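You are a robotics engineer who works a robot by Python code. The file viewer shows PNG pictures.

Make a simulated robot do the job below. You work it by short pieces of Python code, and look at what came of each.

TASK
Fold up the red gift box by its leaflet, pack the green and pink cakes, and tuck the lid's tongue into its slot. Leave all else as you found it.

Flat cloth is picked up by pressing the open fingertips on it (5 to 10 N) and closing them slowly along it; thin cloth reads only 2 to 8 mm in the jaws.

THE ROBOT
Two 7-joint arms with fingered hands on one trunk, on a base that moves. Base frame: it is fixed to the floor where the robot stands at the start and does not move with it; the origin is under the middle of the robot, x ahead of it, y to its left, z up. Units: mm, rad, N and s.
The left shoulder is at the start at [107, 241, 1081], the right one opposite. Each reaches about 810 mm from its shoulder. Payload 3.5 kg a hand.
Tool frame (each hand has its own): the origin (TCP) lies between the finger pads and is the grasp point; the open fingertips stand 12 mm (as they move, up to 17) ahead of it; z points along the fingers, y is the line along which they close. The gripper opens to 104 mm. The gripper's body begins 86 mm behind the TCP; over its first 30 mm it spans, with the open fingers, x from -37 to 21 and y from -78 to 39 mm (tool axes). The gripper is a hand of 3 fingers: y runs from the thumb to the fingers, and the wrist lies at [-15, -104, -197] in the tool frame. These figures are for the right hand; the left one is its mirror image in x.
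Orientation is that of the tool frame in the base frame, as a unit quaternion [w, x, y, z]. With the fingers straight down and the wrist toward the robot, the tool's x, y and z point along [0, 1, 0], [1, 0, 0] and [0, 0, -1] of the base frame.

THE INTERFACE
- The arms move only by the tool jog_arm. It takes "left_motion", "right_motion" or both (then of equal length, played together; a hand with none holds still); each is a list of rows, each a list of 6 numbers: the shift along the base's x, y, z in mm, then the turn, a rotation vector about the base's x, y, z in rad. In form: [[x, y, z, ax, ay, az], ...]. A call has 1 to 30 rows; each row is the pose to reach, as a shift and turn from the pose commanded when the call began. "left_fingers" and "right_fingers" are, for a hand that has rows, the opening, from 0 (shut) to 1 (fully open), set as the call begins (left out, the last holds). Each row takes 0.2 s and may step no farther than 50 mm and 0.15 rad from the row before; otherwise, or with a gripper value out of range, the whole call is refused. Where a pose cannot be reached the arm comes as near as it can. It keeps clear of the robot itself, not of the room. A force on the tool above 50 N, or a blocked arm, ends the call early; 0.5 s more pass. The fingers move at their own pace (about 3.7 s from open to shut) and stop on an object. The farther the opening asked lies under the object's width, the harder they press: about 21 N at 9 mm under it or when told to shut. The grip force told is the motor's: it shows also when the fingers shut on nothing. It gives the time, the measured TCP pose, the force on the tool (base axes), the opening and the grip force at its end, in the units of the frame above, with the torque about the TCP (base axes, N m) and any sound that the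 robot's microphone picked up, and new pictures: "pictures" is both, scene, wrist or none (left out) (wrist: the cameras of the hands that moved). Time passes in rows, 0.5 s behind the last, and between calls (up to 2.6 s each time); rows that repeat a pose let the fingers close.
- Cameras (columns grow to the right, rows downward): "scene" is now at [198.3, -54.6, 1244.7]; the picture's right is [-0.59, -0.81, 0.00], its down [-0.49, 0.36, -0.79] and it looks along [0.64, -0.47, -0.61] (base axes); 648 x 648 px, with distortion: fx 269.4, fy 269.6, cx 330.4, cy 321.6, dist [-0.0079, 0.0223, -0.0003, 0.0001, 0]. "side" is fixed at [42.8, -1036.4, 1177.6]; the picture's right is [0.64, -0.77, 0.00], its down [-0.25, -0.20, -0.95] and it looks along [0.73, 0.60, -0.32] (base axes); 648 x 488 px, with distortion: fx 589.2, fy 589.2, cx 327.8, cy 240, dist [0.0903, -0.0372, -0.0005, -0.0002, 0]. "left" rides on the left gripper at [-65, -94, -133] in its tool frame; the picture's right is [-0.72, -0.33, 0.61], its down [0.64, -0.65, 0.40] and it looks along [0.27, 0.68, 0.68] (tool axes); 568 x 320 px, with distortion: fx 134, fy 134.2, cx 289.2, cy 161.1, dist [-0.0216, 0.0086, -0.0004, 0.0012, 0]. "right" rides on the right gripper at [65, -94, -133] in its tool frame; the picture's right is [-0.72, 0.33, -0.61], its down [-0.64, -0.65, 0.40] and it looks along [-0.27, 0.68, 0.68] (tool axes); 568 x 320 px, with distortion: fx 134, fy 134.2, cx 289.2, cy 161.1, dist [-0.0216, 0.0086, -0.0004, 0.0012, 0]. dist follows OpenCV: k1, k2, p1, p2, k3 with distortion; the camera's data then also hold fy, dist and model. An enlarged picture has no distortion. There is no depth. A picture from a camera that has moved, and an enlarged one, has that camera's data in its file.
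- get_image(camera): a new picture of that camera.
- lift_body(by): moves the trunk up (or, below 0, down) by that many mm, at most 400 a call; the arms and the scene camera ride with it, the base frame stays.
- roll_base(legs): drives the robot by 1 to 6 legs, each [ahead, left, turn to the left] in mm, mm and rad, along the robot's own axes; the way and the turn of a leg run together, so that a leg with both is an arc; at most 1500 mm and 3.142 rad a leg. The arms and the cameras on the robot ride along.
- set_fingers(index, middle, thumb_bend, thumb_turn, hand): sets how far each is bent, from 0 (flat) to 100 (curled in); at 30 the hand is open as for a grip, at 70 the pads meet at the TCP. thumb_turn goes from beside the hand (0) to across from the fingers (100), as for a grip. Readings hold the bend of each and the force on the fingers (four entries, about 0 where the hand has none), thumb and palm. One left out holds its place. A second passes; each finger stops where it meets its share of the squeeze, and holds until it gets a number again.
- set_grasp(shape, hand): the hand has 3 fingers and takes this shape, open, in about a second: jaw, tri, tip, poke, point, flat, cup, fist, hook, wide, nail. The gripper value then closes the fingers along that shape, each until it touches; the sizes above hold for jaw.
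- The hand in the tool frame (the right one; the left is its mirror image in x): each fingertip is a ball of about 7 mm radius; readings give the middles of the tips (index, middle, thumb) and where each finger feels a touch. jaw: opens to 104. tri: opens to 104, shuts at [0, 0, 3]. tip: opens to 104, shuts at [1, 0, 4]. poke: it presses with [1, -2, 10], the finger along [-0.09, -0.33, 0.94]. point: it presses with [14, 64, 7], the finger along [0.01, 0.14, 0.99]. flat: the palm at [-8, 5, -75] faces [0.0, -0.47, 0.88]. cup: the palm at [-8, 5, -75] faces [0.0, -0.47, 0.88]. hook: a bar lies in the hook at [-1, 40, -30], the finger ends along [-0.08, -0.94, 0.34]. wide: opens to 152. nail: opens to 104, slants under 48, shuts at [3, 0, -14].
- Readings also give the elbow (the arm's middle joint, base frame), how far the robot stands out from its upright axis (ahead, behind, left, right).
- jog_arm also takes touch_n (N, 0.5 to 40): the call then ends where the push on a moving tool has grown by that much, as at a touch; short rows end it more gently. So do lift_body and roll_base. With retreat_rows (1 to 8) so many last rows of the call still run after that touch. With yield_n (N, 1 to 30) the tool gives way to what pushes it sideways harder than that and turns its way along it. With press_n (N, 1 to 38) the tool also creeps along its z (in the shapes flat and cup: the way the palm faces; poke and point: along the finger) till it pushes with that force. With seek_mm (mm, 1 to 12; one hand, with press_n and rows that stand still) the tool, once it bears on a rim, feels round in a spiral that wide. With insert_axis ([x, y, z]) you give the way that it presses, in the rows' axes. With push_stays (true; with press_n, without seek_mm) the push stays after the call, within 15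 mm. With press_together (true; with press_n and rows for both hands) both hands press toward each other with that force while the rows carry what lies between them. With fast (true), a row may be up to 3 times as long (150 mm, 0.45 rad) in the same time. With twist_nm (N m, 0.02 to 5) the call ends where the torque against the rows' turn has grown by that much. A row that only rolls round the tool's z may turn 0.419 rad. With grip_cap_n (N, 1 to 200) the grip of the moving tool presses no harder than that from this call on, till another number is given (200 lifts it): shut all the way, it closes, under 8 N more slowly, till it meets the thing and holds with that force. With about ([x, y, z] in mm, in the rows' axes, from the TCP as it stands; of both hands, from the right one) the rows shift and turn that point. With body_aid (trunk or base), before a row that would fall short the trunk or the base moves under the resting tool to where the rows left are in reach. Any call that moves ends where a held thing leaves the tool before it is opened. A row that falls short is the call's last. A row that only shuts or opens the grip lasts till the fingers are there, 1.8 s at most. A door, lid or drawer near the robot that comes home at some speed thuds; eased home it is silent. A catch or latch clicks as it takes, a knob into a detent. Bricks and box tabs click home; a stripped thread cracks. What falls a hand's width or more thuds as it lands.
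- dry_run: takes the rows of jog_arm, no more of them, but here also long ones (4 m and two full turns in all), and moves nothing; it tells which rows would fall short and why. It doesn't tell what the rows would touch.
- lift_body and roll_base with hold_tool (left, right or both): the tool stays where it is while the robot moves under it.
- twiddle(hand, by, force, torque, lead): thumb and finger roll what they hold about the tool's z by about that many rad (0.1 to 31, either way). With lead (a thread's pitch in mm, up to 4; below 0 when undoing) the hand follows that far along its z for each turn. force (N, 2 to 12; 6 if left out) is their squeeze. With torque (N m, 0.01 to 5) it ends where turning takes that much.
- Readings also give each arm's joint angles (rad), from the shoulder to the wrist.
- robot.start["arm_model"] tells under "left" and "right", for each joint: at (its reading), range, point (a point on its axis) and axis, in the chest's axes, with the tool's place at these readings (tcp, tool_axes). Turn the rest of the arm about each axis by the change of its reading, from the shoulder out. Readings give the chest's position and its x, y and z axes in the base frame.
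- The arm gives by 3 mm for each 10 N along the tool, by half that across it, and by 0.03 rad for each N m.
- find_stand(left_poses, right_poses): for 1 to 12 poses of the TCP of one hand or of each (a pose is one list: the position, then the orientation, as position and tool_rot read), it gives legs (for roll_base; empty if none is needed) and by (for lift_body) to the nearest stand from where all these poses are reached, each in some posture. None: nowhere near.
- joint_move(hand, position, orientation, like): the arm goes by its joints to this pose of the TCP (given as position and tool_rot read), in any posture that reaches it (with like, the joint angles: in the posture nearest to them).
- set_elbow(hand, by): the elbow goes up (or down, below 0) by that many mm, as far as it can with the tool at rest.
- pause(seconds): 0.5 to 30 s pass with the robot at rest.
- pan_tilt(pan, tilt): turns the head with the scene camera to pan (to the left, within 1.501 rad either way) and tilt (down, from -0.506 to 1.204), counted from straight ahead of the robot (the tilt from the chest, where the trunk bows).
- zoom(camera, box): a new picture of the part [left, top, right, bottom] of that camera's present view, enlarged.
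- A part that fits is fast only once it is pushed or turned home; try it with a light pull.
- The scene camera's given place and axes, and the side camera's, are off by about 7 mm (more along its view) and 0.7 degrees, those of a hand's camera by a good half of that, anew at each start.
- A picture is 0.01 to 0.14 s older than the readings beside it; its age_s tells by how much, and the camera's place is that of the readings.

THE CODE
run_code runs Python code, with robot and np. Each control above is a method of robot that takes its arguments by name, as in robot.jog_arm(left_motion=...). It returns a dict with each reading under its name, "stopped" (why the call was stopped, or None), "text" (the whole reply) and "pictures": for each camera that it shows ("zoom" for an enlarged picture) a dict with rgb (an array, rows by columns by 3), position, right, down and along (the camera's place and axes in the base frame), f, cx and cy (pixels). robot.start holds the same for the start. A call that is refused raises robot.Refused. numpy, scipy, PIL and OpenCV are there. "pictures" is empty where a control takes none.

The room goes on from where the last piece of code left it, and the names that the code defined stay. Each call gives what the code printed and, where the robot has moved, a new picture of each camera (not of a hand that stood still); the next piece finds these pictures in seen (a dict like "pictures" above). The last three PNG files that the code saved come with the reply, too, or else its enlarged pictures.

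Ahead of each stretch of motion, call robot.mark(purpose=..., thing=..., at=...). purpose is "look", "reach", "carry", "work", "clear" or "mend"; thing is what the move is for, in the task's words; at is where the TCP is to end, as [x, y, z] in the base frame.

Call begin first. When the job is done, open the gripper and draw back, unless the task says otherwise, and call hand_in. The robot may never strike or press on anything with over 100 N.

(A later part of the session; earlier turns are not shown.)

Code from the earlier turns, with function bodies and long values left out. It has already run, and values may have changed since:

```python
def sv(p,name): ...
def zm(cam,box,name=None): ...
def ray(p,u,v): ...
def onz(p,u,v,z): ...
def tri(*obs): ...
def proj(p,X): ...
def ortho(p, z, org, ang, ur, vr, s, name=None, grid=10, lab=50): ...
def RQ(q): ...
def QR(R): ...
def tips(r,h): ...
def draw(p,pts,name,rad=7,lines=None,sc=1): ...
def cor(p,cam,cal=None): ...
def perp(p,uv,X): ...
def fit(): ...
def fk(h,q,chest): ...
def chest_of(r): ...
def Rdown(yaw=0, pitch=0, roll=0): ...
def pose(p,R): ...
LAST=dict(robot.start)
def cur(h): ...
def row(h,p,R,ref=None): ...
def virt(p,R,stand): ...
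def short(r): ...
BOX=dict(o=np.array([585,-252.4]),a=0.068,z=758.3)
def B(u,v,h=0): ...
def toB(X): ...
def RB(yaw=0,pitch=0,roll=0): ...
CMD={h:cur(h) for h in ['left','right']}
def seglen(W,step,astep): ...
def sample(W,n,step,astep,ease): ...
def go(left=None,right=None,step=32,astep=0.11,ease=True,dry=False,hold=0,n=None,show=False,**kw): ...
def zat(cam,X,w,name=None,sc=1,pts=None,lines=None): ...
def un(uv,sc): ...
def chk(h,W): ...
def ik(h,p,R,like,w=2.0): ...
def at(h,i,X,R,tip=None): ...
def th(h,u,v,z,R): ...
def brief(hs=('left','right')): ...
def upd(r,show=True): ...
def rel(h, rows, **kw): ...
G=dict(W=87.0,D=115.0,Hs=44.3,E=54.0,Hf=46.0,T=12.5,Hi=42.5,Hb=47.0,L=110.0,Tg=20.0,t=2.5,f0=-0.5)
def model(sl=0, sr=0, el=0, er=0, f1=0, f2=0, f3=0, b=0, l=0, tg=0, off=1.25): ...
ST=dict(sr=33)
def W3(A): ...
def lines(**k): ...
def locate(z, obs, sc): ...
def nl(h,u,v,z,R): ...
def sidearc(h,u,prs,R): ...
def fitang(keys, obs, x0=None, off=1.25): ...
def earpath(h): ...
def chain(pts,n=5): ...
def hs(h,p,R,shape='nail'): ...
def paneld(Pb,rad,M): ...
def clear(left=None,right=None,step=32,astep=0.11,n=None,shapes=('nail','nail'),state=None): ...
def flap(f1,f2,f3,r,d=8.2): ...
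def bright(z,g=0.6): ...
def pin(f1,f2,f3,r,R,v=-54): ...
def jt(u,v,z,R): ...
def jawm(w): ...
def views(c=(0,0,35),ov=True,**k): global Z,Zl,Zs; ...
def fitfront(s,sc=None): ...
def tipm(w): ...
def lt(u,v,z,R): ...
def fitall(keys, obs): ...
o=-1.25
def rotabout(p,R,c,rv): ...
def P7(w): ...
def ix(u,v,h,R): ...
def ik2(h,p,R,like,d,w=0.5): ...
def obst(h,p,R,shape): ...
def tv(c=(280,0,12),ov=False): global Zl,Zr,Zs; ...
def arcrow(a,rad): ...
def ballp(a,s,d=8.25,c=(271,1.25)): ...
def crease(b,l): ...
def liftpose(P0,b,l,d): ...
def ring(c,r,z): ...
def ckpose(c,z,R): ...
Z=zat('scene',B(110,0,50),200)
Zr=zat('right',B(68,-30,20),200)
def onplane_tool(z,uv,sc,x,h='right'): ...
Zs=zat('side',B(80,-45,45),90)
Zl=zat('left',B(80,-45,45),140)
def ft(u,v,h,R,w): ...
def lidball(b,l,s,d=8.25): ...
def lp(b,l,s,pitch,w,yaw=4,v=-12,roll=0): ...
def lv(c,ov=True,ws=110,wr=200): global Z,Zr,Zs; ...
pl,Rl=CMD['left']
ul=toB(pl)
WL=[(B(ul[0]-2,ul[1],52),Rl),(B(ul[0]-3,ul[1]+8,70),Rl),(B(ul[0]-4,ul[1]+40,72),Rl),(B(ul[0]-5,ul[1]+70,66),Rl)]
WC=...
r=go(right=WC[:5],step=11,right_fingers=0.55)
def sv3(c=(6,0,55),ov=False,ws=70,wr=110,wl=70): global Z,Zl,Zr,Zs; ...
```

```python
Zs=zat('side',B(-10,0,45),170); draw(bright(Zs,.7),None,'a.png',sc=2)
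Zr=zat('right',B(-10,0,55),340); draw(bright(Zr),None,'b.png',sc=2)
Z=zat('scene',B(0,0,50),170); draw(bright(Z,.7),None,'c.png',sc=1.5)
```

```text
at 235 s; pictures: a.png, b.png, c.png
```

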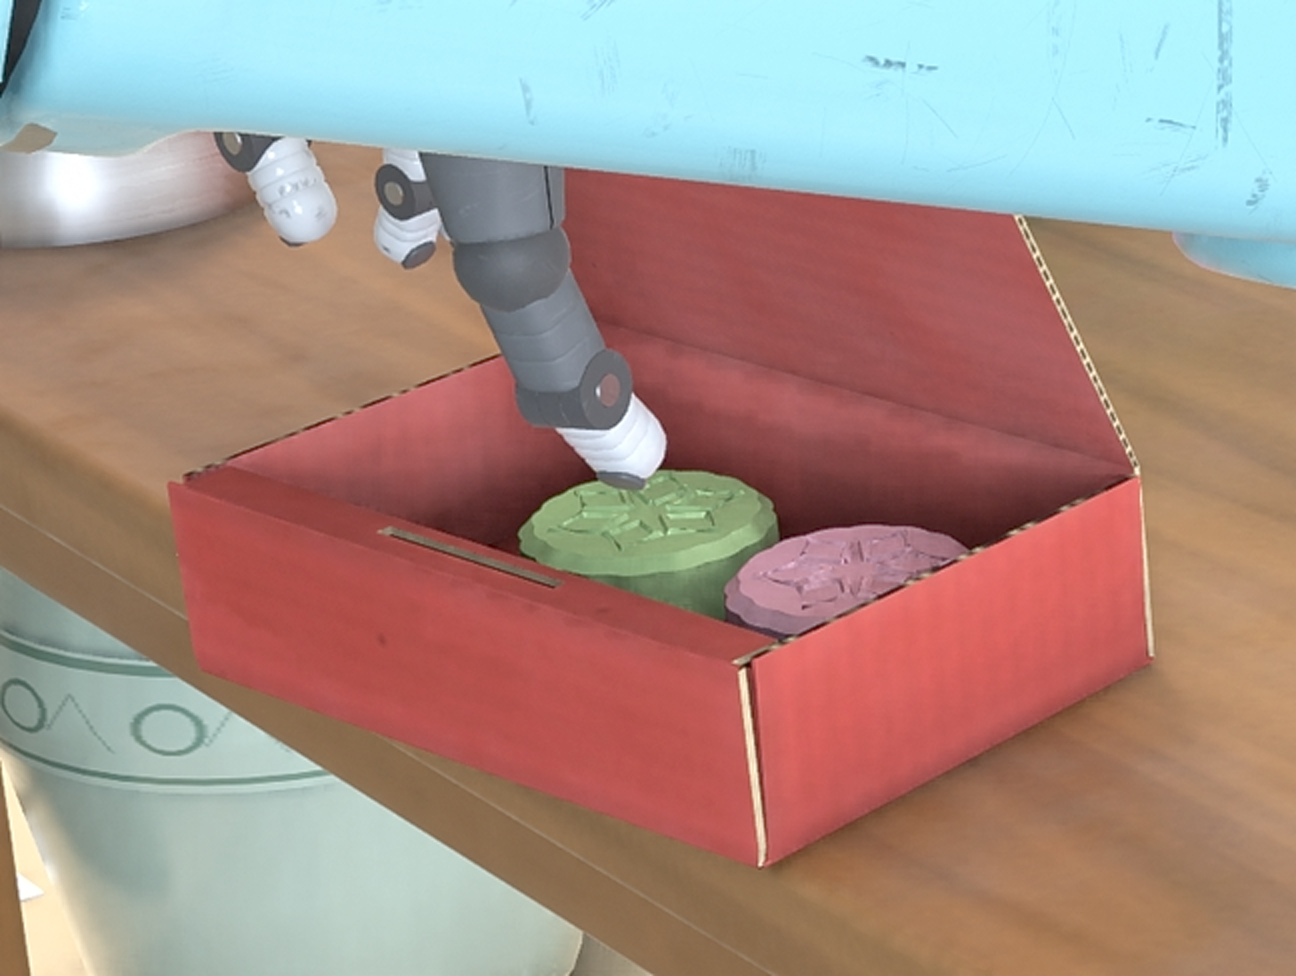

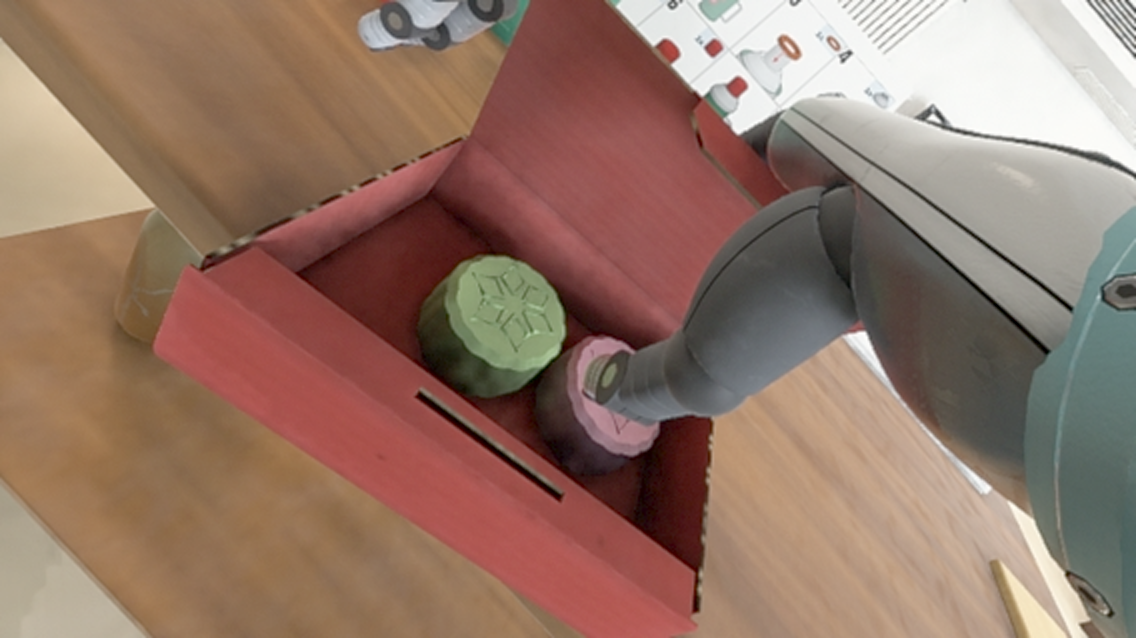

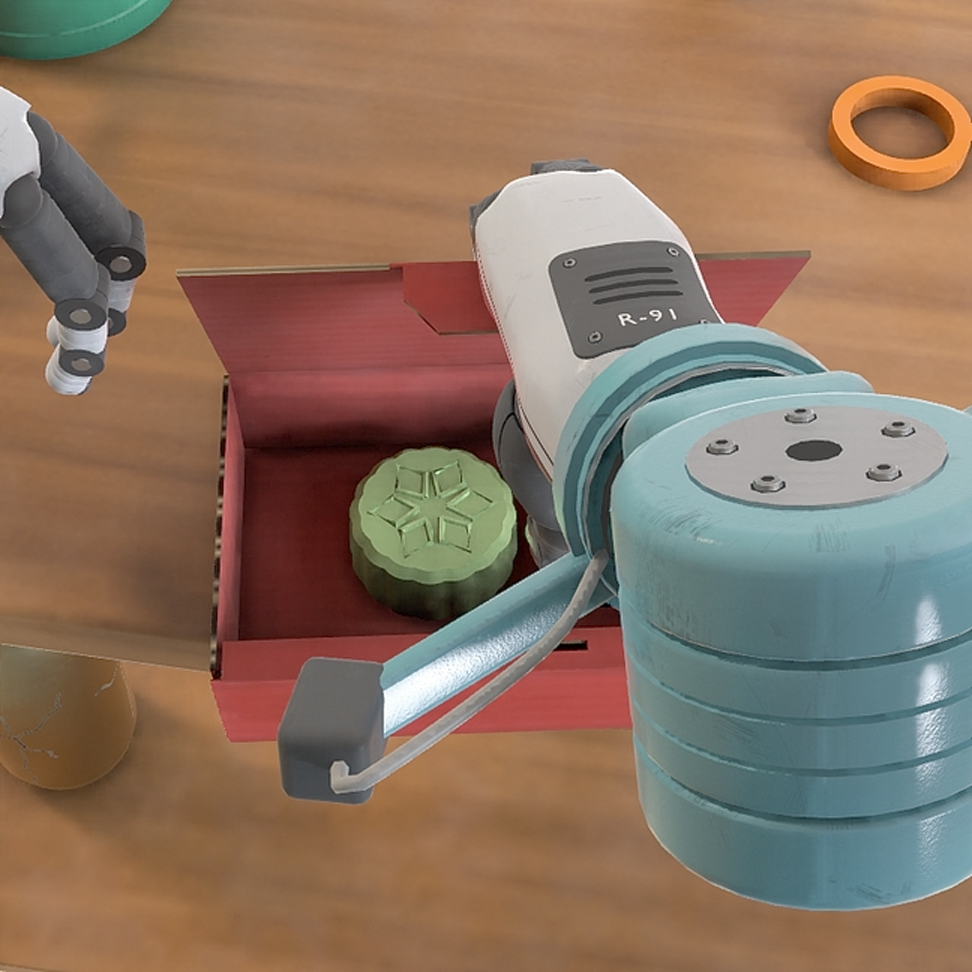

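```python
ST.update(b=91,l=22,tg=85)
fitall(['b','l','tg','f1','f2'],[(Zs,2,'front',1,(168,483),o),(Zs,2,'front',0,(197,668),o),(Zs,2,'front',2,(738,671),o),(Zs,2,'front',3,(758,866),o),(Zs,2,'back',3,(1151,656),0),(Zs,2,'back',2,(1137,472),0),
 (Zs,2,'slotT',0,(377,533),o),(Zs,2,'slotT',2,(565,582),o),
 (Zr,2,'front',1,(184,270),o),(Zr,2,'front',0,(153,347),o),(Zr,2,'slotT',0,(414,399),o),(Zr,2,'slotT',1,(423,387),o),(Zr,2,'slotT',2,(565,492),o),(Zr,2,'slotT',3,(561,504),o),
 (Z,1.5,'lid',1,(176,270),o),(Z,1.5,'lid',2,(811,250),o),(Z,1.5,'front',1,(210,683),o),(Z,1.5,'tongue',2,(438,330),o),(Zr,2,'tongue',2,(705,147),o)])
brief()
print('edge',toB([552+0.068*-160,-160,760]),toB([552+0.068*-340,-340,760]))
LM=np.array(LAST['left_fingertips'][1]); print(LAST['left_fingertips'])
RS=RB(-82,14,14)
def lm(u,v,h,R=None): return at('left',1,B(u,v,h),R or RS,LM)
CMD['left']=cur('left')
WL=[lm(30,150,58,RB(-86,10,6)),lm(-30,125,40,RB(-83,13,12)),lm(-34,60,26),lm(-26,12,24),lm(-13,2,24)]
clear(left=WL,shapes=(jawm(27),jawm(57)),step=24); go(left=WL,dry=True,step=24)
```

```text
{'o': array([ 509.8, -258.8]), 'a': np.float64(0.12287368571766914), 'z': 760.0} {'sr': 90.8, 'sl': 90.9, 'el': 95, 'er': 95, 'f1': 86.5, 'f2': 110.9, 'f3': 89, 'tg': 85.3, 'b': 90.7, 'l': 24.2} [1.4 1.  1.  1.4 1.6 1.1 1.4 1.5 2.2 1.7 1.4 0.5 0.7 1.1 0.4 1.2 2.2 1.  0.6]
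left tcp [110.5 157.8  63.3] cmd [108.6 155.9  66. ] F [-0.5, 0.1, 0.4] mF None w 27.3 ff [0.0, 0.1, 0.0, 0.1, 0.1, 0.0] tips [[105.5, 136.7, 61.2], [122.7, 138.5, 60.8], [109.3, 178.1, 59.1]] press None
right tcp [ 69.1 -13.3  78.6] cmd [ 68.6 -13.5  78.4] F [2.7, -0.1, 2.1] mF None w 56.8 ff [1.6, 0.5, 0.0, 0.0, 0.0, 0.1] tips [[103.8, -3.9, 86.6], [105.6, -21.5, 87.4], [35.1, -16.1, 63.8]] press None
   touch [[6.4, 30.6, 3.5], [-9.2, 30.0, 3.5], None] [[98.4, -4.3, 85.7], [99.2, -19.9, 85.5], None]
edge [43.2 94.2  0. ] [  9.  -82.9   0. ]
[[-6.3, 20.4, 4.0], [10.9, 19.7, 4.3], [0.2, -20.7, 2.3]]
 0 hands 105  | left [ 97. 159.  62.] [('lid', 26), ('back', 43)]
 1 hands 107  | left [ 80. 162.  61.] [('lid', 24), ('sideL', 46)]
 2 hands 114  | left [ 58. 164.  60.] [('lid', 30), ('sideL', 49)]
 3 hands 117  | left [ 34. 167.  59.] [('lid', 47), ('sideL', 51)]
 4 hands 102  | left [  8. 165.  55.] [('front', 48), ('sideL', 49)]
 5 hands 85  | left [-17. 155.  46.] [('front', 35), ('sideL', 37)]
 6 hands 74  | left [-42. 144.  38.] [('front', 34), ('top', 36)]
 7 hands 56  | left [-45. 117.  31.] [('front', 22), ('top', 22)]
 8 hands 43  | left [-46.  90.  25.] [('front', 22), ('top', 24)]
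 9 hands 36  | left [-45.  66.  22.] [('front', 21), ('top', 23)]
10 hands 29  | left [-42.  45.  21.] [('front', 18), ('top', 19)]
11 hands 24  | left [-37.  29.  21.] [('front', 13), ('top', 15)]
12 hands 23  | left [-26.  21.  21.] [('front', 2), ('top', 5)]
13 rows every row is in reach
at 235 s; pictures: scene, side
```

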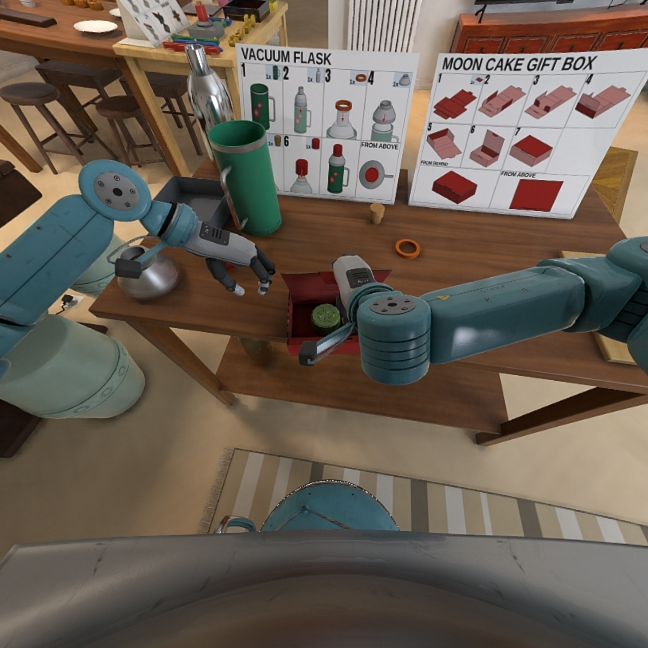

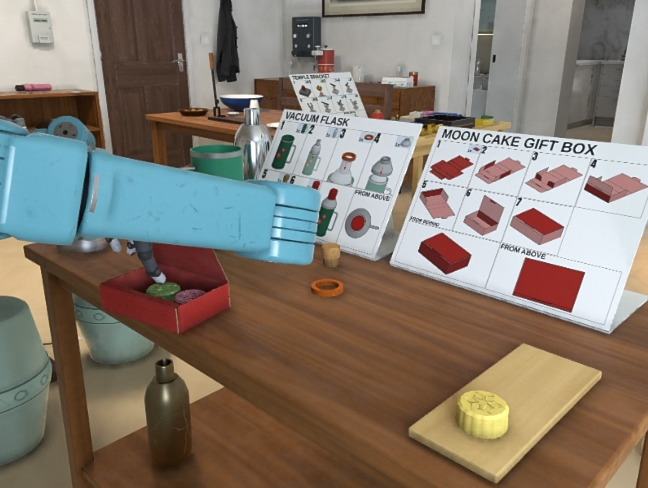

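```python
G['Hf']=44.2; ST.update(f2=93.5,f3=88)
robot.mark(purpose='mend',thing='red gift box, slid toward the table edge',at=WL[-1][0].tolist())
r=go(left=WL,step=24)
Zs=zat('side',B(30,0,45),170); draw(bright(Zs,.7),None,'a.png',sc=2,lines=lines())
SH=75
WL=[lm(-13+SH+2.5,2,24)]
WR=[ft(104.7+26,-12.5,87.5,RB(5,19),.55),ft(122+45,-12,92,RB(4,14),.55),ft(138+62,-12,110,RB(3,8),.55),ft(142+71,-12,128,RB(2,5),.55),ft(140+SH,-12,143,RB(2,3),.55)]
for a,b in zip(sample([CMD['left']]+WL,14,32,.11,True),sample([CMD['right']]+WR,14,32,.11,True)):
    ul_=toB(a[0]+a[1].apply(LM))[0]+10.5; print(round(ul_,1),(toB(b[0]+b[1].apply([-2.3,35.9,4]))-[max(ul_,0),0,0]).round(1))
```

```text
t 238.5 stopped: None ["left joints allow a turn about the tool's z of: [1.92, -1.047]"]
left tcp [-27.4  20.3  20.4] cmd [-26.1  20.5  20.8] F [-1.7, 0.4, -0.4] mF None w 27.1 ff [0.0, 0.9, 0.0, 0.0, 0.0, 0.0] tips [[-30.7, -1.1, 20.0], [-14.0, 3.5, 24.3], [-28.3, 39.9, 13.4]] press None
   touch [None, [18.4, 33.4, -5.1], None] [None, [-8.4, -8.4, 37.5], None]
right tcp [ 68.7 -13.   78.3] cmd [ 68.6 -13.5  78.4] F [1.3, -0.7, 0.0] mF None w 57.5 ff [0.7, 0.0, 0.1, 0.0, 0.1, 0.1] tips [[103.3, -4.5, 85.7], [105.2, -21.2, 87.0], [34.7, -15.9, 63.6]] press None
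   touch [[9.6, 25.1, -65.0], None, None] [[69.6, -3.3, 148.0], None, None]
0.8 [109.1 -12.7  87.1]
5.0 [112.6 -12.7  87.2]
10.0 [116.9 -12.5  87.4]
15.9 [121.9 -12.4  88.4]
22.3 [127.2 -12.2  89.8]
29.2 [132.9 -12.1  91.4]
36.3 [137.5 -12.   95.7]
43.3 [141.4 -12.  101.7]
50.2 [145.2 -12.  107.5]
56.6 [146.8 -12.  114.8]
62.5 [146.9 -12.  122.9]
67.5 [145.8 -12.  130.4]
71.7 [142.5 -12.  137.5]
75.0 [140. -12. 143.]
at 239 s; pictures: scene, left, side, a.png
```

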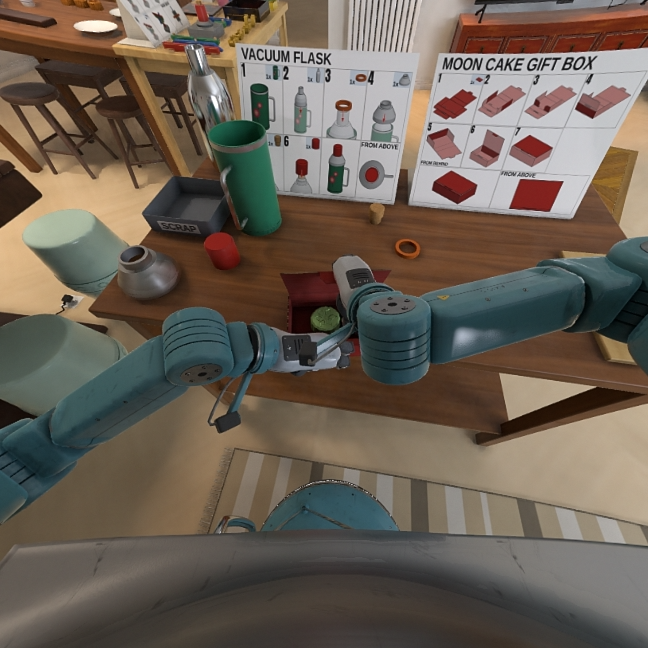

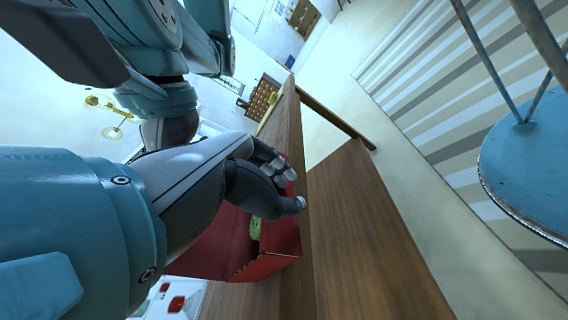

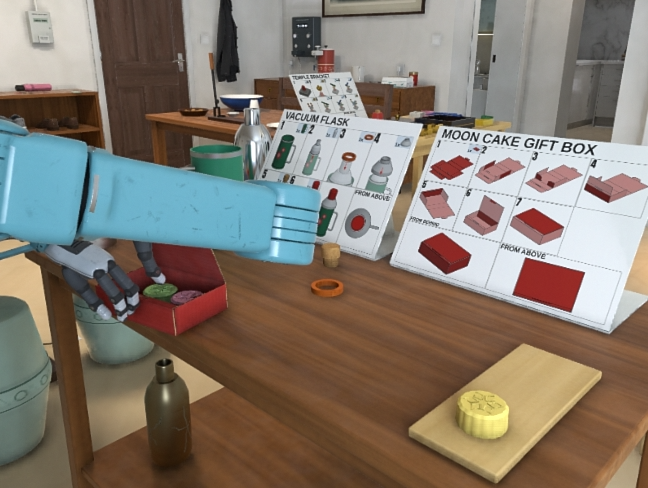

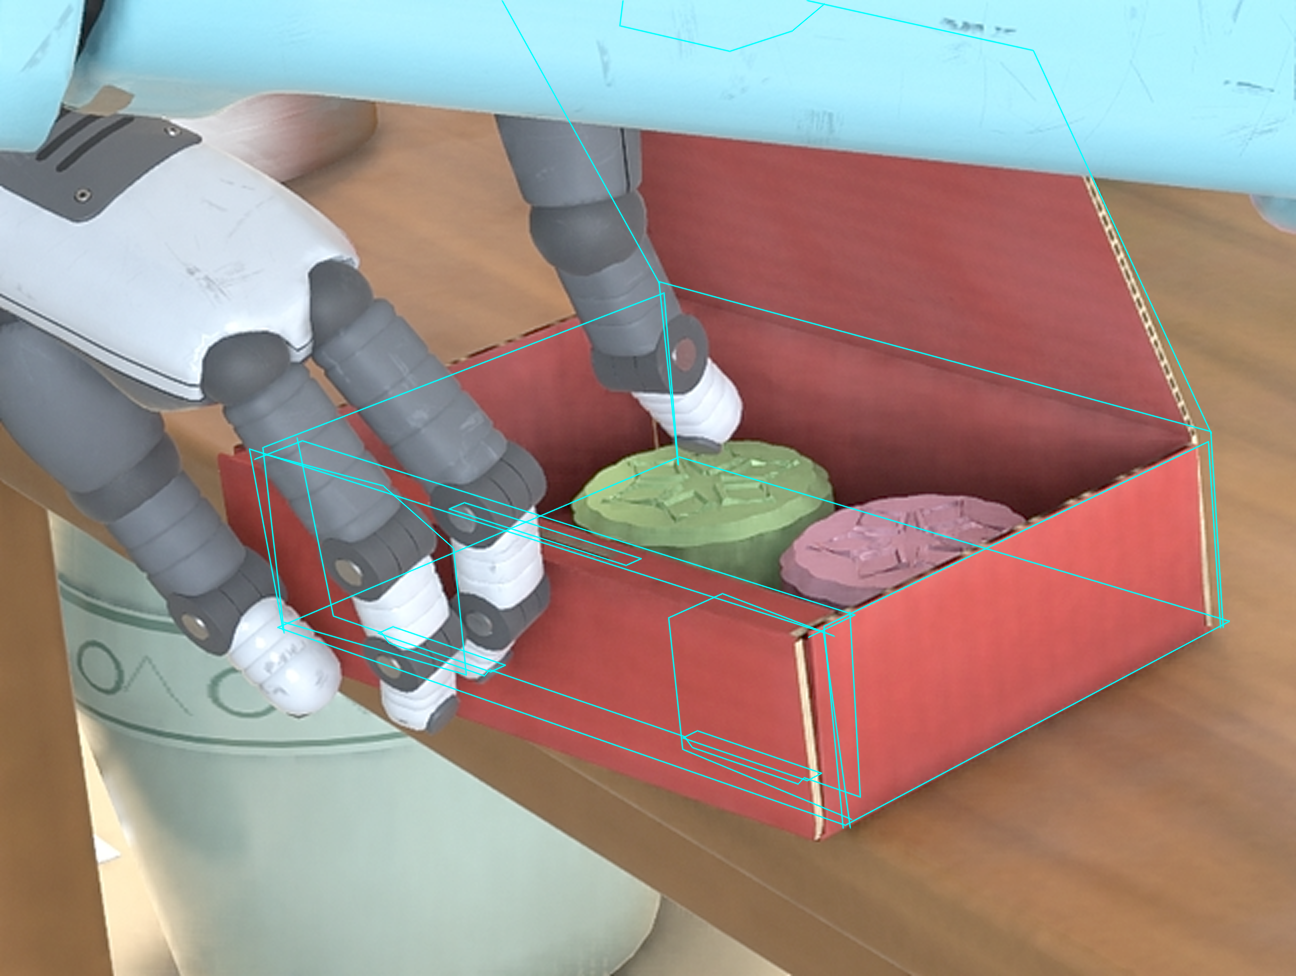

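```python
WL=[lm(-13+SH+5,2,25)]
robot.mark(purpose='mend',thing='push the red gift box back on the table',at=WL[-1][0].tolist())
r=go(left=WL,right=WR,n=15)
Zs=zat('side',B(120,0,55),170); draw(bright(Zs,.7),None,'a.png',sc=2)
Zr=zat('right',B(160,0,75),340); draw(bright(Zr),None,'b.png',sc=2)
Z=zat('scene',B(130,0,60),170); draw(bright(Z,.7),None,'c.png',sc=1.5)
```

```text
t 241.9 stopped: None ["left joints allow a turn about the tool's z of: [1.745, -1.396]", "right joints allow a turn about the tool's z of: [1.745, -2.094]"]
left tcp [53.7 18.9 20.8] cmd [53.9 20.5 21.8] F [0.0, -0.4, -0.4] mF None w 27.6 ff [0.1, 0.9, 0.0, 0.1, 0.1, 0.1] tips [[50.4, -2.6, 20.4], [67.1, -1.3, 24.8], [52.9, 38.5, 13.8]] press None
   touch [None, [19.1, 35.9, -4.7], None] [None, [73.7, -12.3, 38.3], None]
right tcp [176.8  -9.5 146.8] cmd [178.9 -11.  145.1] F [-0.2, 0.0, 0.2] mF None w 56.9 ff [0.2, 0.2, 0.0, 0.0, 0.1, 0.0] tips [[213.5, -2.6, 144.7], [213.8, -19.5, 144.9], [139.9, -10.8, 142.6]] press None
at 242 s; pictures: scene, right, left, side, a.png, b.png, c.png
```

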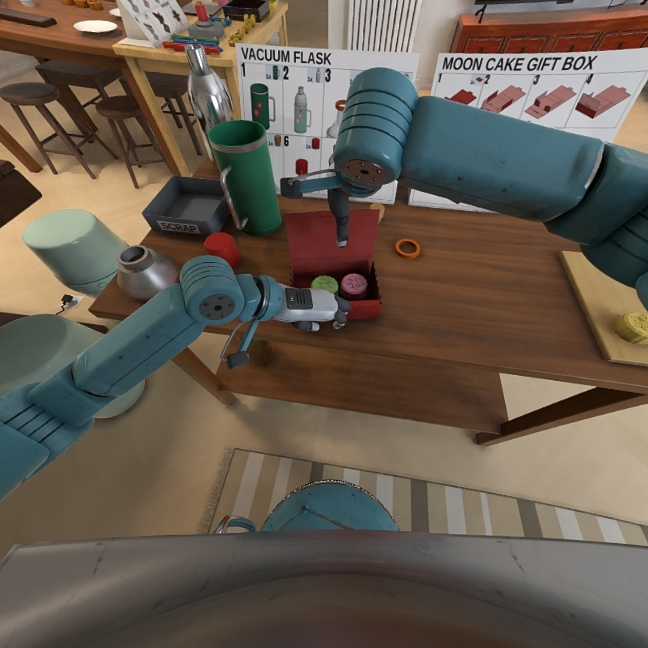

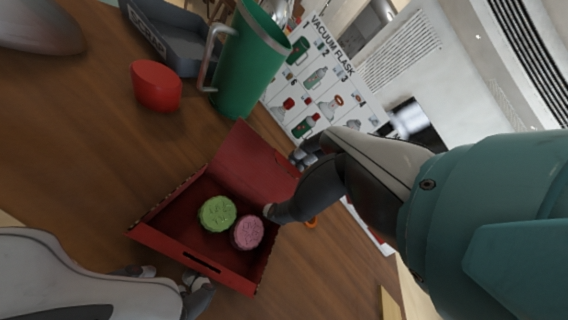

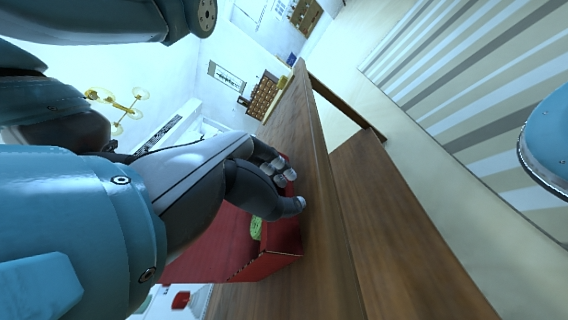

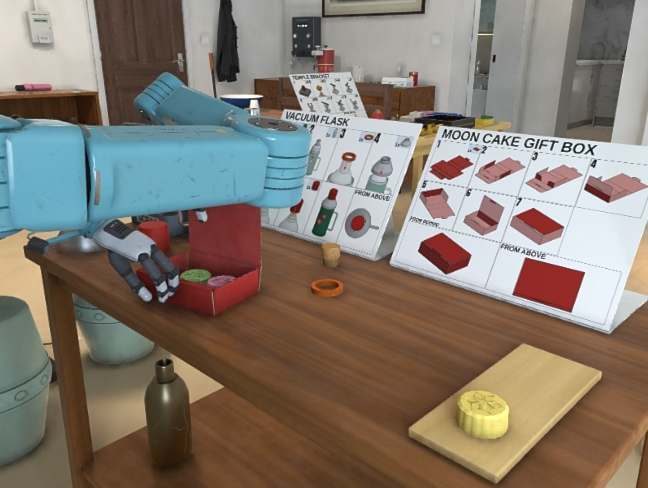

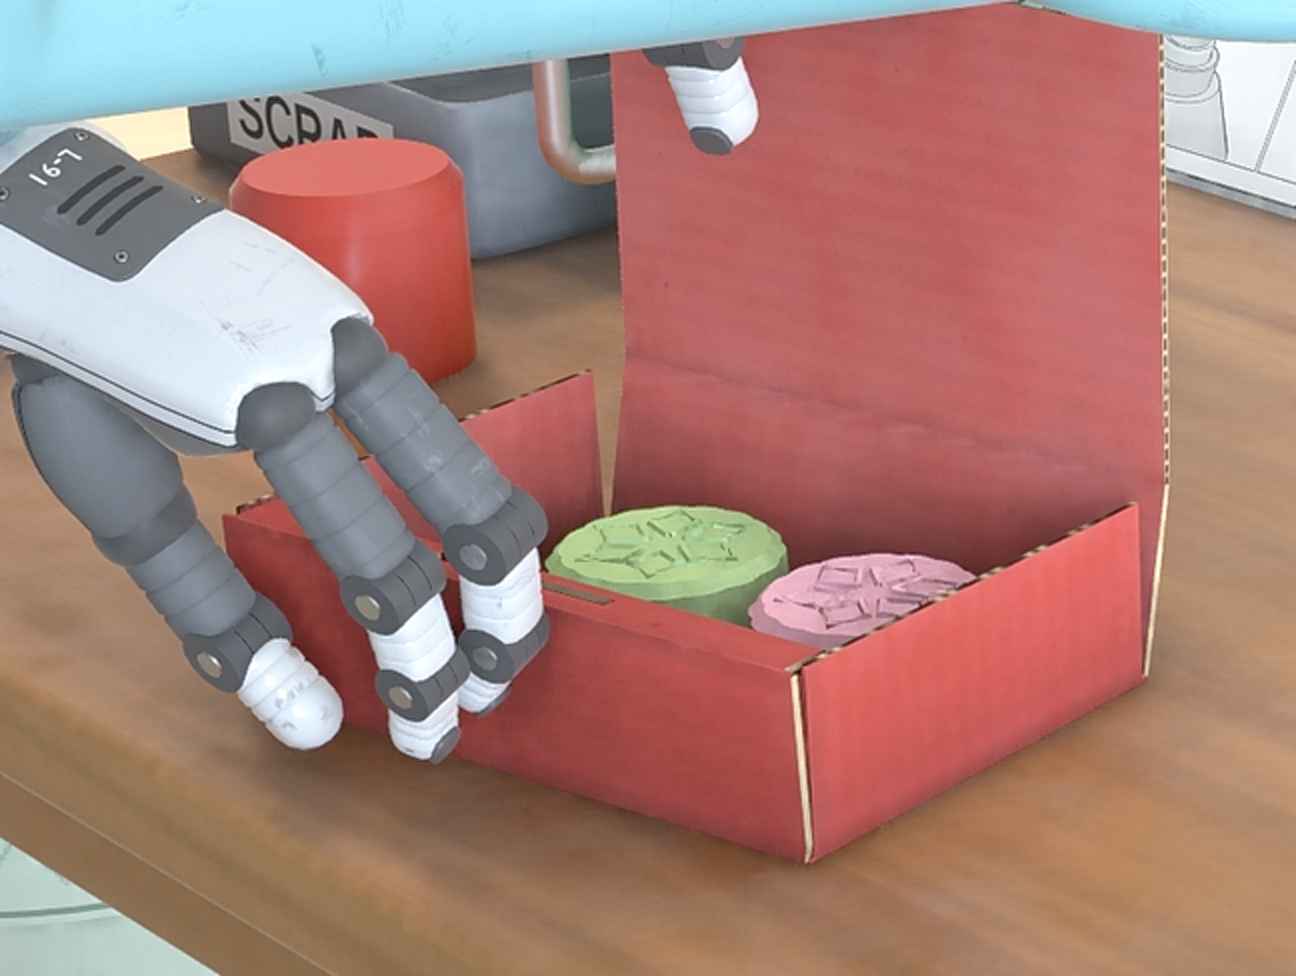

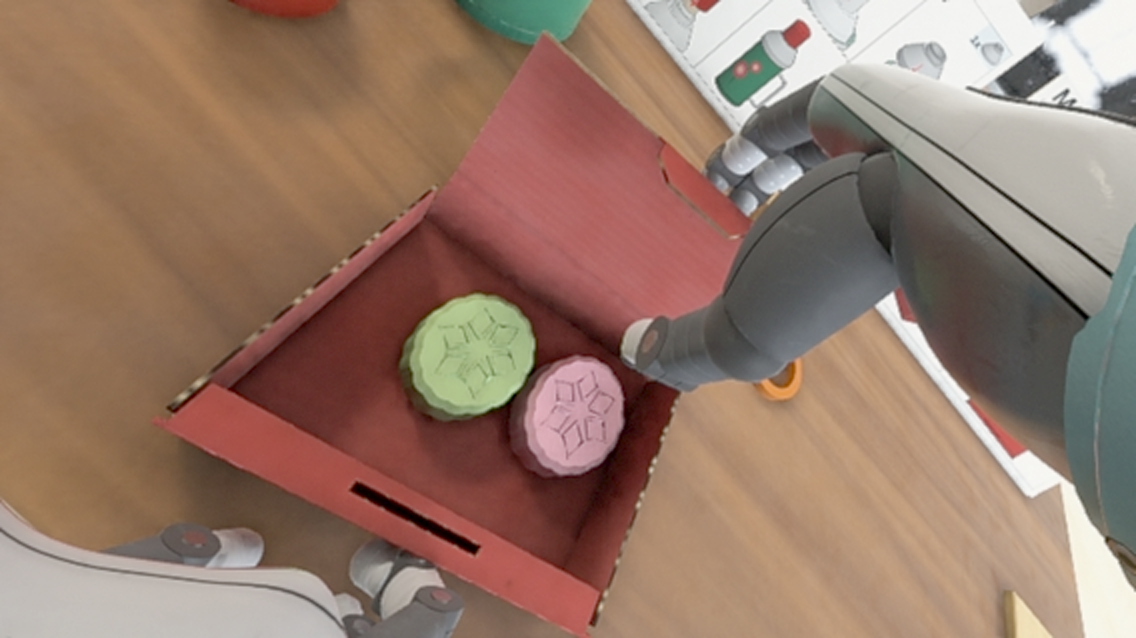

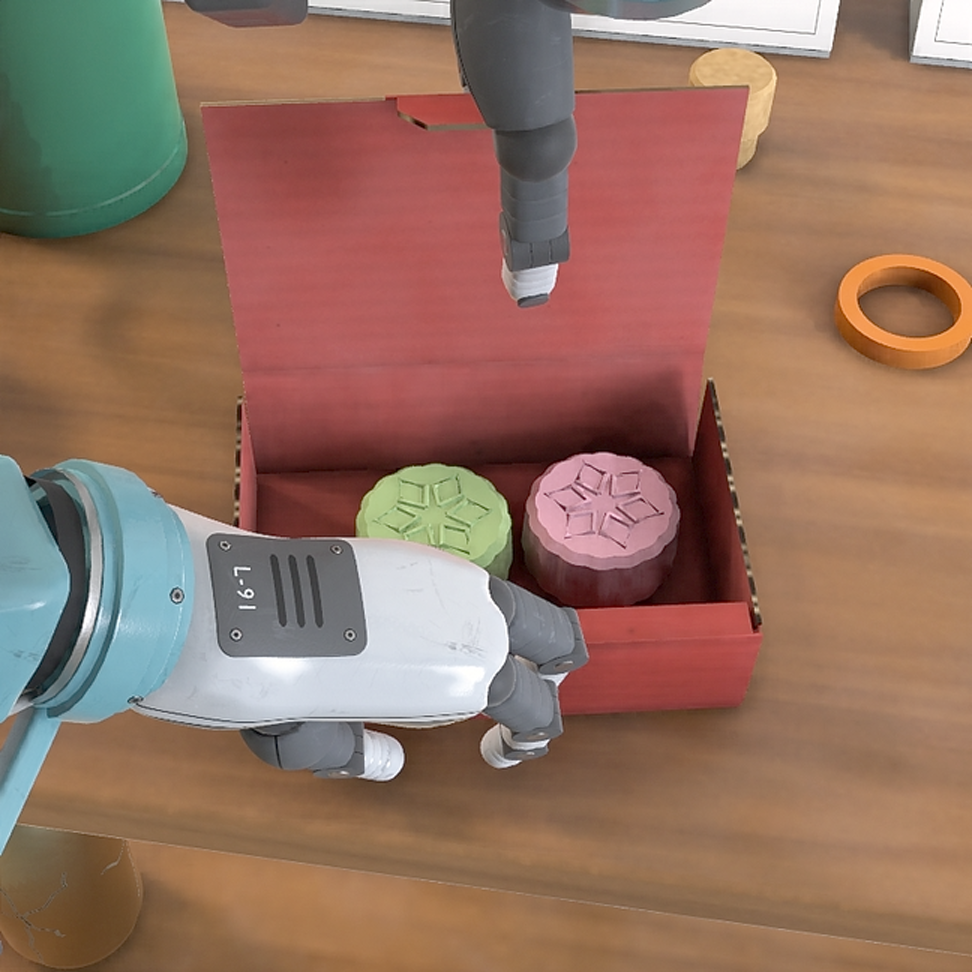

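```python
BOX['o']=B(75,0)[:2]; ST.update(b=78,l=8)
fitall(['b','l','tg','f1'],[(Zs,2,'front',1,(222,516),o),(Zs,2,'front',2,(789,677),o),(Zs,2,'front',3,(805,863),o),(Zs,2,'back',3,(1147,675),0),(Zs,2,'back',2,(1166,484),0),(Zs,2,'slotT',2,(616,600),o),
 (Zr,2,'front',1,(152,421),o),(Zr,2,'slotT',0,(348,491),o),(Zr,2,'slotT',1,(356,480),o),(Zr,2,'slotT',2,(483,546),o),(Zr,2,'slotT',3,(477,557),o),
 (Z,1.5,'lid',1,(200,103),o),(Z,1.5,'lid',2,(750,86),o),(Z,1.5,'front',2,(763,629),o),(Z,1.5,'tongue',2,(427,125),o),(Z,1.5,'floor',1,(256,473),1.25),(Z,1.5,'floor',2,(694,457),1.25)])
brief()
pl,Rl=CMD['left']; ul=toB(pl); print(ul)
WC=[lp(85,11,96,4,.55,2),lp(89,22,94.5,7,.55,3),lp(89,36,93,11,.55,4),lp(88,50,91.5,14,.55,5),lp(87,63,90,18,.55,6),lp(86,73,89,20,.55,7)]
n=16; SR=sample([CMD['right']]+WC,n,11,.11,True)
f=np.clip((np.arange(1,n+1)-5)/7,0,1); f=0.5-0.5*np.cos(np.pi*f)
SLf=[(B(ul[0],ul[1]+64*x,ul[2]),Rl) for x in f]
for wl_,wr_ in zip(SLf,SR):
    (a,ra),(b,rb)=hs('left',*wl_,jawm(27)),hs('right',*wr_,jawm(57)); D=np.linalg.norm(a[:,None]-b[None],axis=2)-ra[:,None]-rb[None]
    c=toB(wr_[0]+wr_[1].apply([-2.3,35.9,4])); th_=np.degrees(np.arctan2(c[2]-48,c[0]-116))+5
    d=paneld(toB(a),ra,model(**{**ST,'b':88,'l':th_-88},off=0))
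    print(c.round(0),round(th_),toB(wl_[0])[1].round(0),'hands',round(D.min()),'lid',round(d['lid']),round(d['tongue']))
```

```text
{'o': array([ 585.7, -251.1]), 'a': np.float64(0.13756816753243833), 'z': 760.0} {'sr': 90.8, 'sl': 90.9, 'el': 95, 'er': 95, 'f1': 86.1, 'f2': 93.5, 'f3': 88, 'tg': 81.5, 'b': 77.3, 'l': 11.3} [1.2 0.8 1.8 1.1 0.1 0.3 0.6 0.6 1.1 1.2 0.8 0.4 0.6 3.5 0.  1.9 0.8]
left tcp [-22.2  20.9  20.8] cmd [-22.1  22.5  21.8] F [0.0, -0.4, -0.4] mF None w 27.6 ff [0.1, 0.9, 0.0, 0.1, 0.1, 0.1] tips [[-25.9, -0.5, 20.4], [-9.1, 0.4, 24.8], [-22.8, 40.5, 13.8]] press None
   touch [None, [19.1, 35.9, -4.7], None] [None, [-2.7, -10.6, 38.3], None]
right tcp [100.4  -9.3 146.8] cmd [102.5 -10.8 145.1] F [-0.2, 0.0, 0.2] mF None w 56.9 ff [0.2, 0.2, 0.0, 0.0, 0.1, 0.0] tips [[137.2, -2.9, 144.7], [137.3, -19.8, 144.9], [63.5, -10.1, 142.6]] press None
[-22.1  22.5  21.8]
[134. -12. 143.] 84 22.0 hands 79 lid 119 131
[128. -12. 144.] 88 22.0 hands 73 lid 119 125
[121. -12. 144.] 92 22.0 hands 67 lid 119 116
[113. -12. 144.] 97 22.0 hands 60 lid 118 107
[104. -12. 142.] 102 22.0 hands 52 lid 108 96
[ 95. -12. 140.] 108 26.0 hands 44 lid 99 85
[ 85. -12. 137.] 114 35.0 hands 40 lid 91 75
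[ 77. -12. 133.] 120 47.0 hands 40 lid 81 66
[ 68. -12. 128.] 126 62.0 hands 44 lid 70 60
[ 61. -12. 122.] 132 74.0 hands 49 lid 59 56
[ 54. -12. 115.] 138 83.0 hands 52 lid 50 52
[ 49. -12. 109.] 143 86.0 hands 52 lid 43 46
[ 45. -12. 103.] 147 86.0 hands 51 lid 37 39
[ 42. -12.  97.] 152 86.0 hands 51 lid 32 34
[ 40. -12.  92.] 155 86.0 hands 51 lid 28 30
[ 38. -12.  88.] 158 86.0 hands 52 lid 25 28
at 242 s; pictures: none, as the robot has not moved
```

```python
n=18; SR=sample([CMD['right']]+WC,n,11,.11,True)
f=np.clip((np.arange(1,n+1)-8)/7,0,1); f=0.5-0.5*np.cos(np.pi*f)
SLf=[(B(ul[0]-0.5*min(1,4*x),ul[1]+58*x,ul[2]),Rl) for x in f]
print([round((np.linalg.norm(hs('left',*a,jawm(27))[0][:,None]-hs('right',*b,jawm(57))[0][None],axis=2)-jawm(27)[:,3][:,None]-jawm(57)[:,3][None]).min()) for a,b in zip(SLf,SR)])
def play(left=None,right=None,**kw):
    S={h:w for h,w in (('left',left),('right',right)) if w is not None}
    r=upd(robot.jog_arm(**{h+'_motion':[row(h,p,R,CMD[h]) for p,R in S[h]] for h in S},**kw),False)
    for h in S: CMD[h]=cur(h) if r['stopped'] else S[h][-1]
    print('t',r['t'],'stopped:',r['stopped'],[l for l in r['text'].split('\n') if l.startswith('heard')]); brief(); return r
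robot.mark(purpose='work',thing='fold the lid down',at=SR[-1][0].tolist())
r=play(SLf,SR)
sv3(c=(40,-10,55),ws=150,wr=220,wl=160)
```

```text
[79, 75, 69, 64, 56, 49, 41, 33, 27, 24, 27, 32, 38, 43, 45, 45, 45, 46]
t 246.0 stopped: None []
left tcp [-23.7  78.6  22.4] cmd [-22.6  80.5  21.8] F [-0.6, 0.0, 0.4] mF None w 27.1 ff [0.1, 0.0, 0.0, 0.0, 0.0, 0.0] tips [[-27.4, 57.2, 22.0], [-10.6, 59.6, 25.5], [-24.3, 98.2, 15.4]] press None
right tcp [  1.8 -13.9  79.4] cmd [  3.  -14.   79.2] F [0.9, -0.2, 1.1] mF None w 57.1 ff [0.5, 0.0, 0.1, 0.0, 0.0, 0.0] tips [[36.0, -4.8, 88.5], [38.6, -20.7, 88.3], [-32.0, -18.0, 64.5]] press None
   touch [[6.4, 31.3, 8.5], None, None] [[33.1, -3.5, 82.1], None, None]
at 246 s; pictures: scene, right, left, side, a.png, b.png, c.png
```

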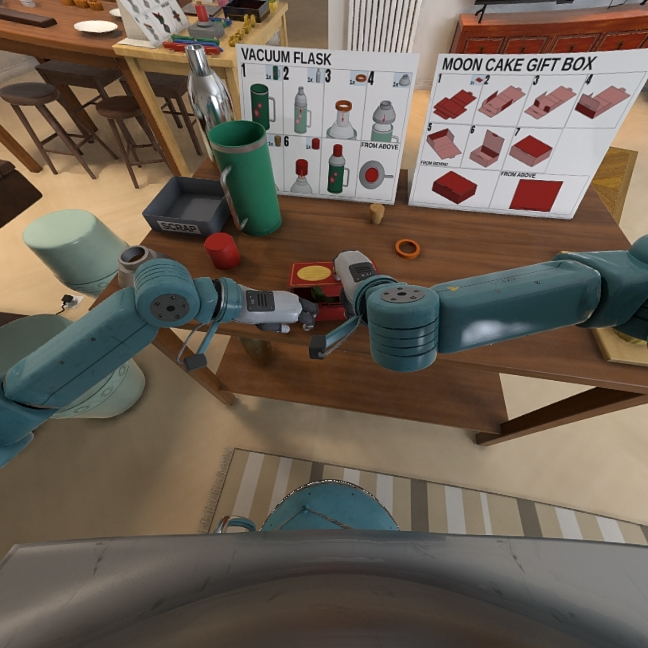

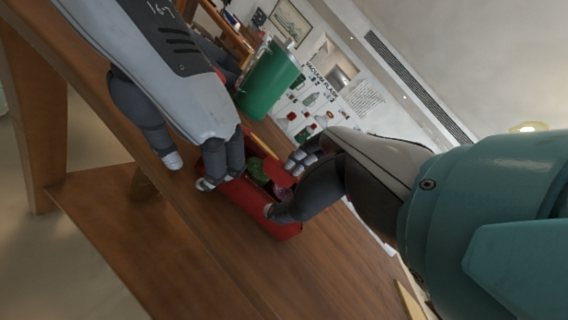

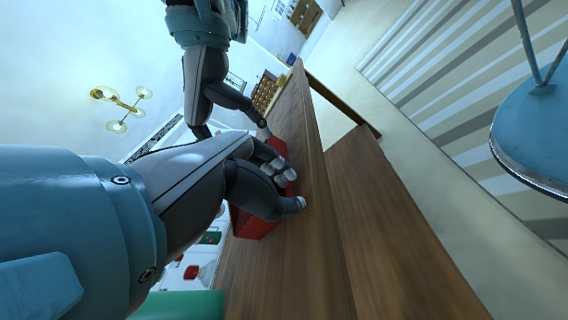

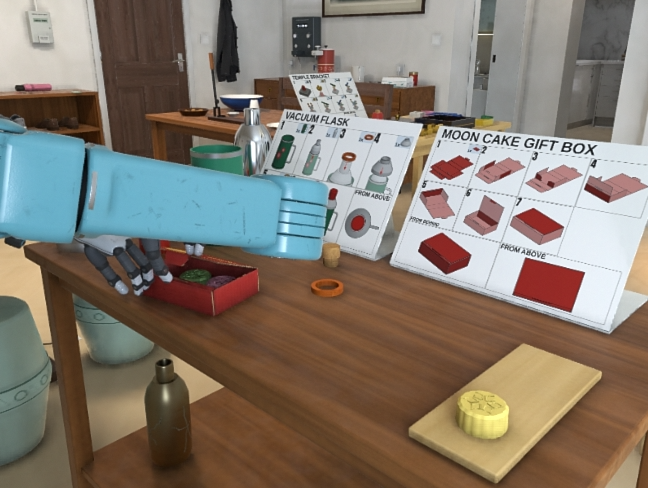

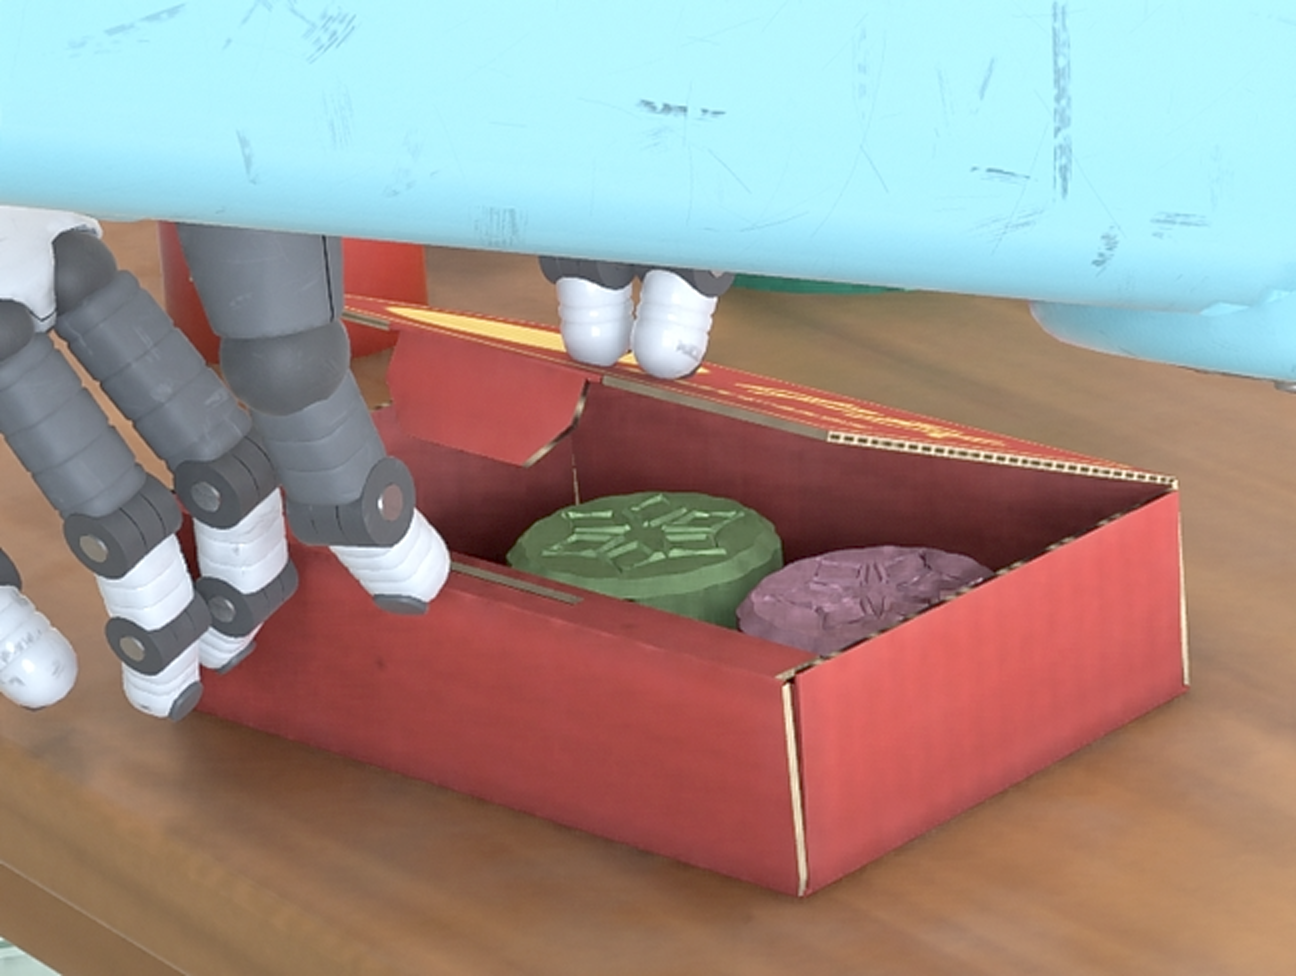

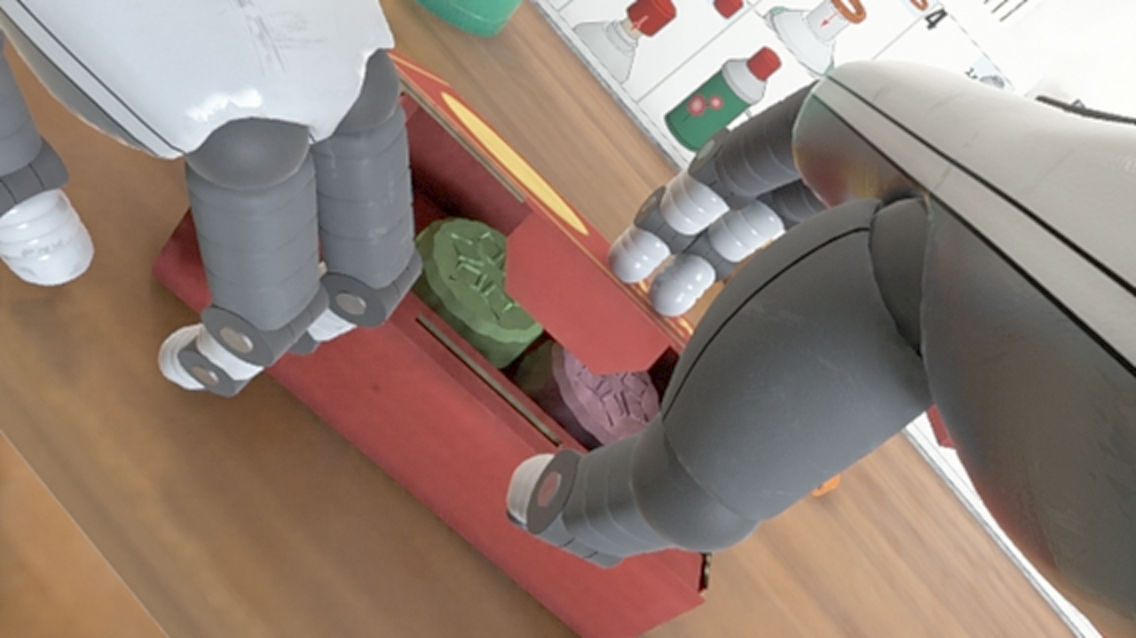

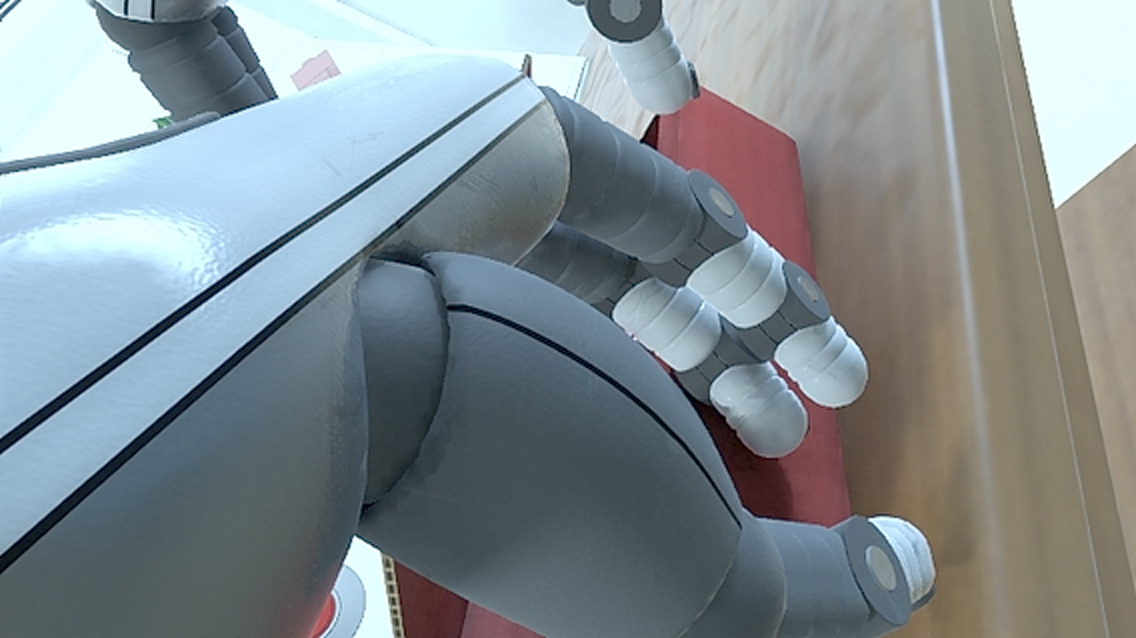

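```python
def sv4(c=(5,0,58),ws=60,wr=90,wz=50):
    global Z,Zs,Zr
    Zs=zat('side',B(*c),ws); draw(bright(Zs,.7),None,'a.png',sc=2)
    Zr=zat('right',B(*c),wr); draw(bright(Zr),None,'b.png',sc=2)
    Z=zat('scene',B(*c),wz); draw(bright(Z,.6),None,'c.png',sc=1.5)
sv4()
```

```text
at 246 s; pictures: a.png, b.png, c.png
```

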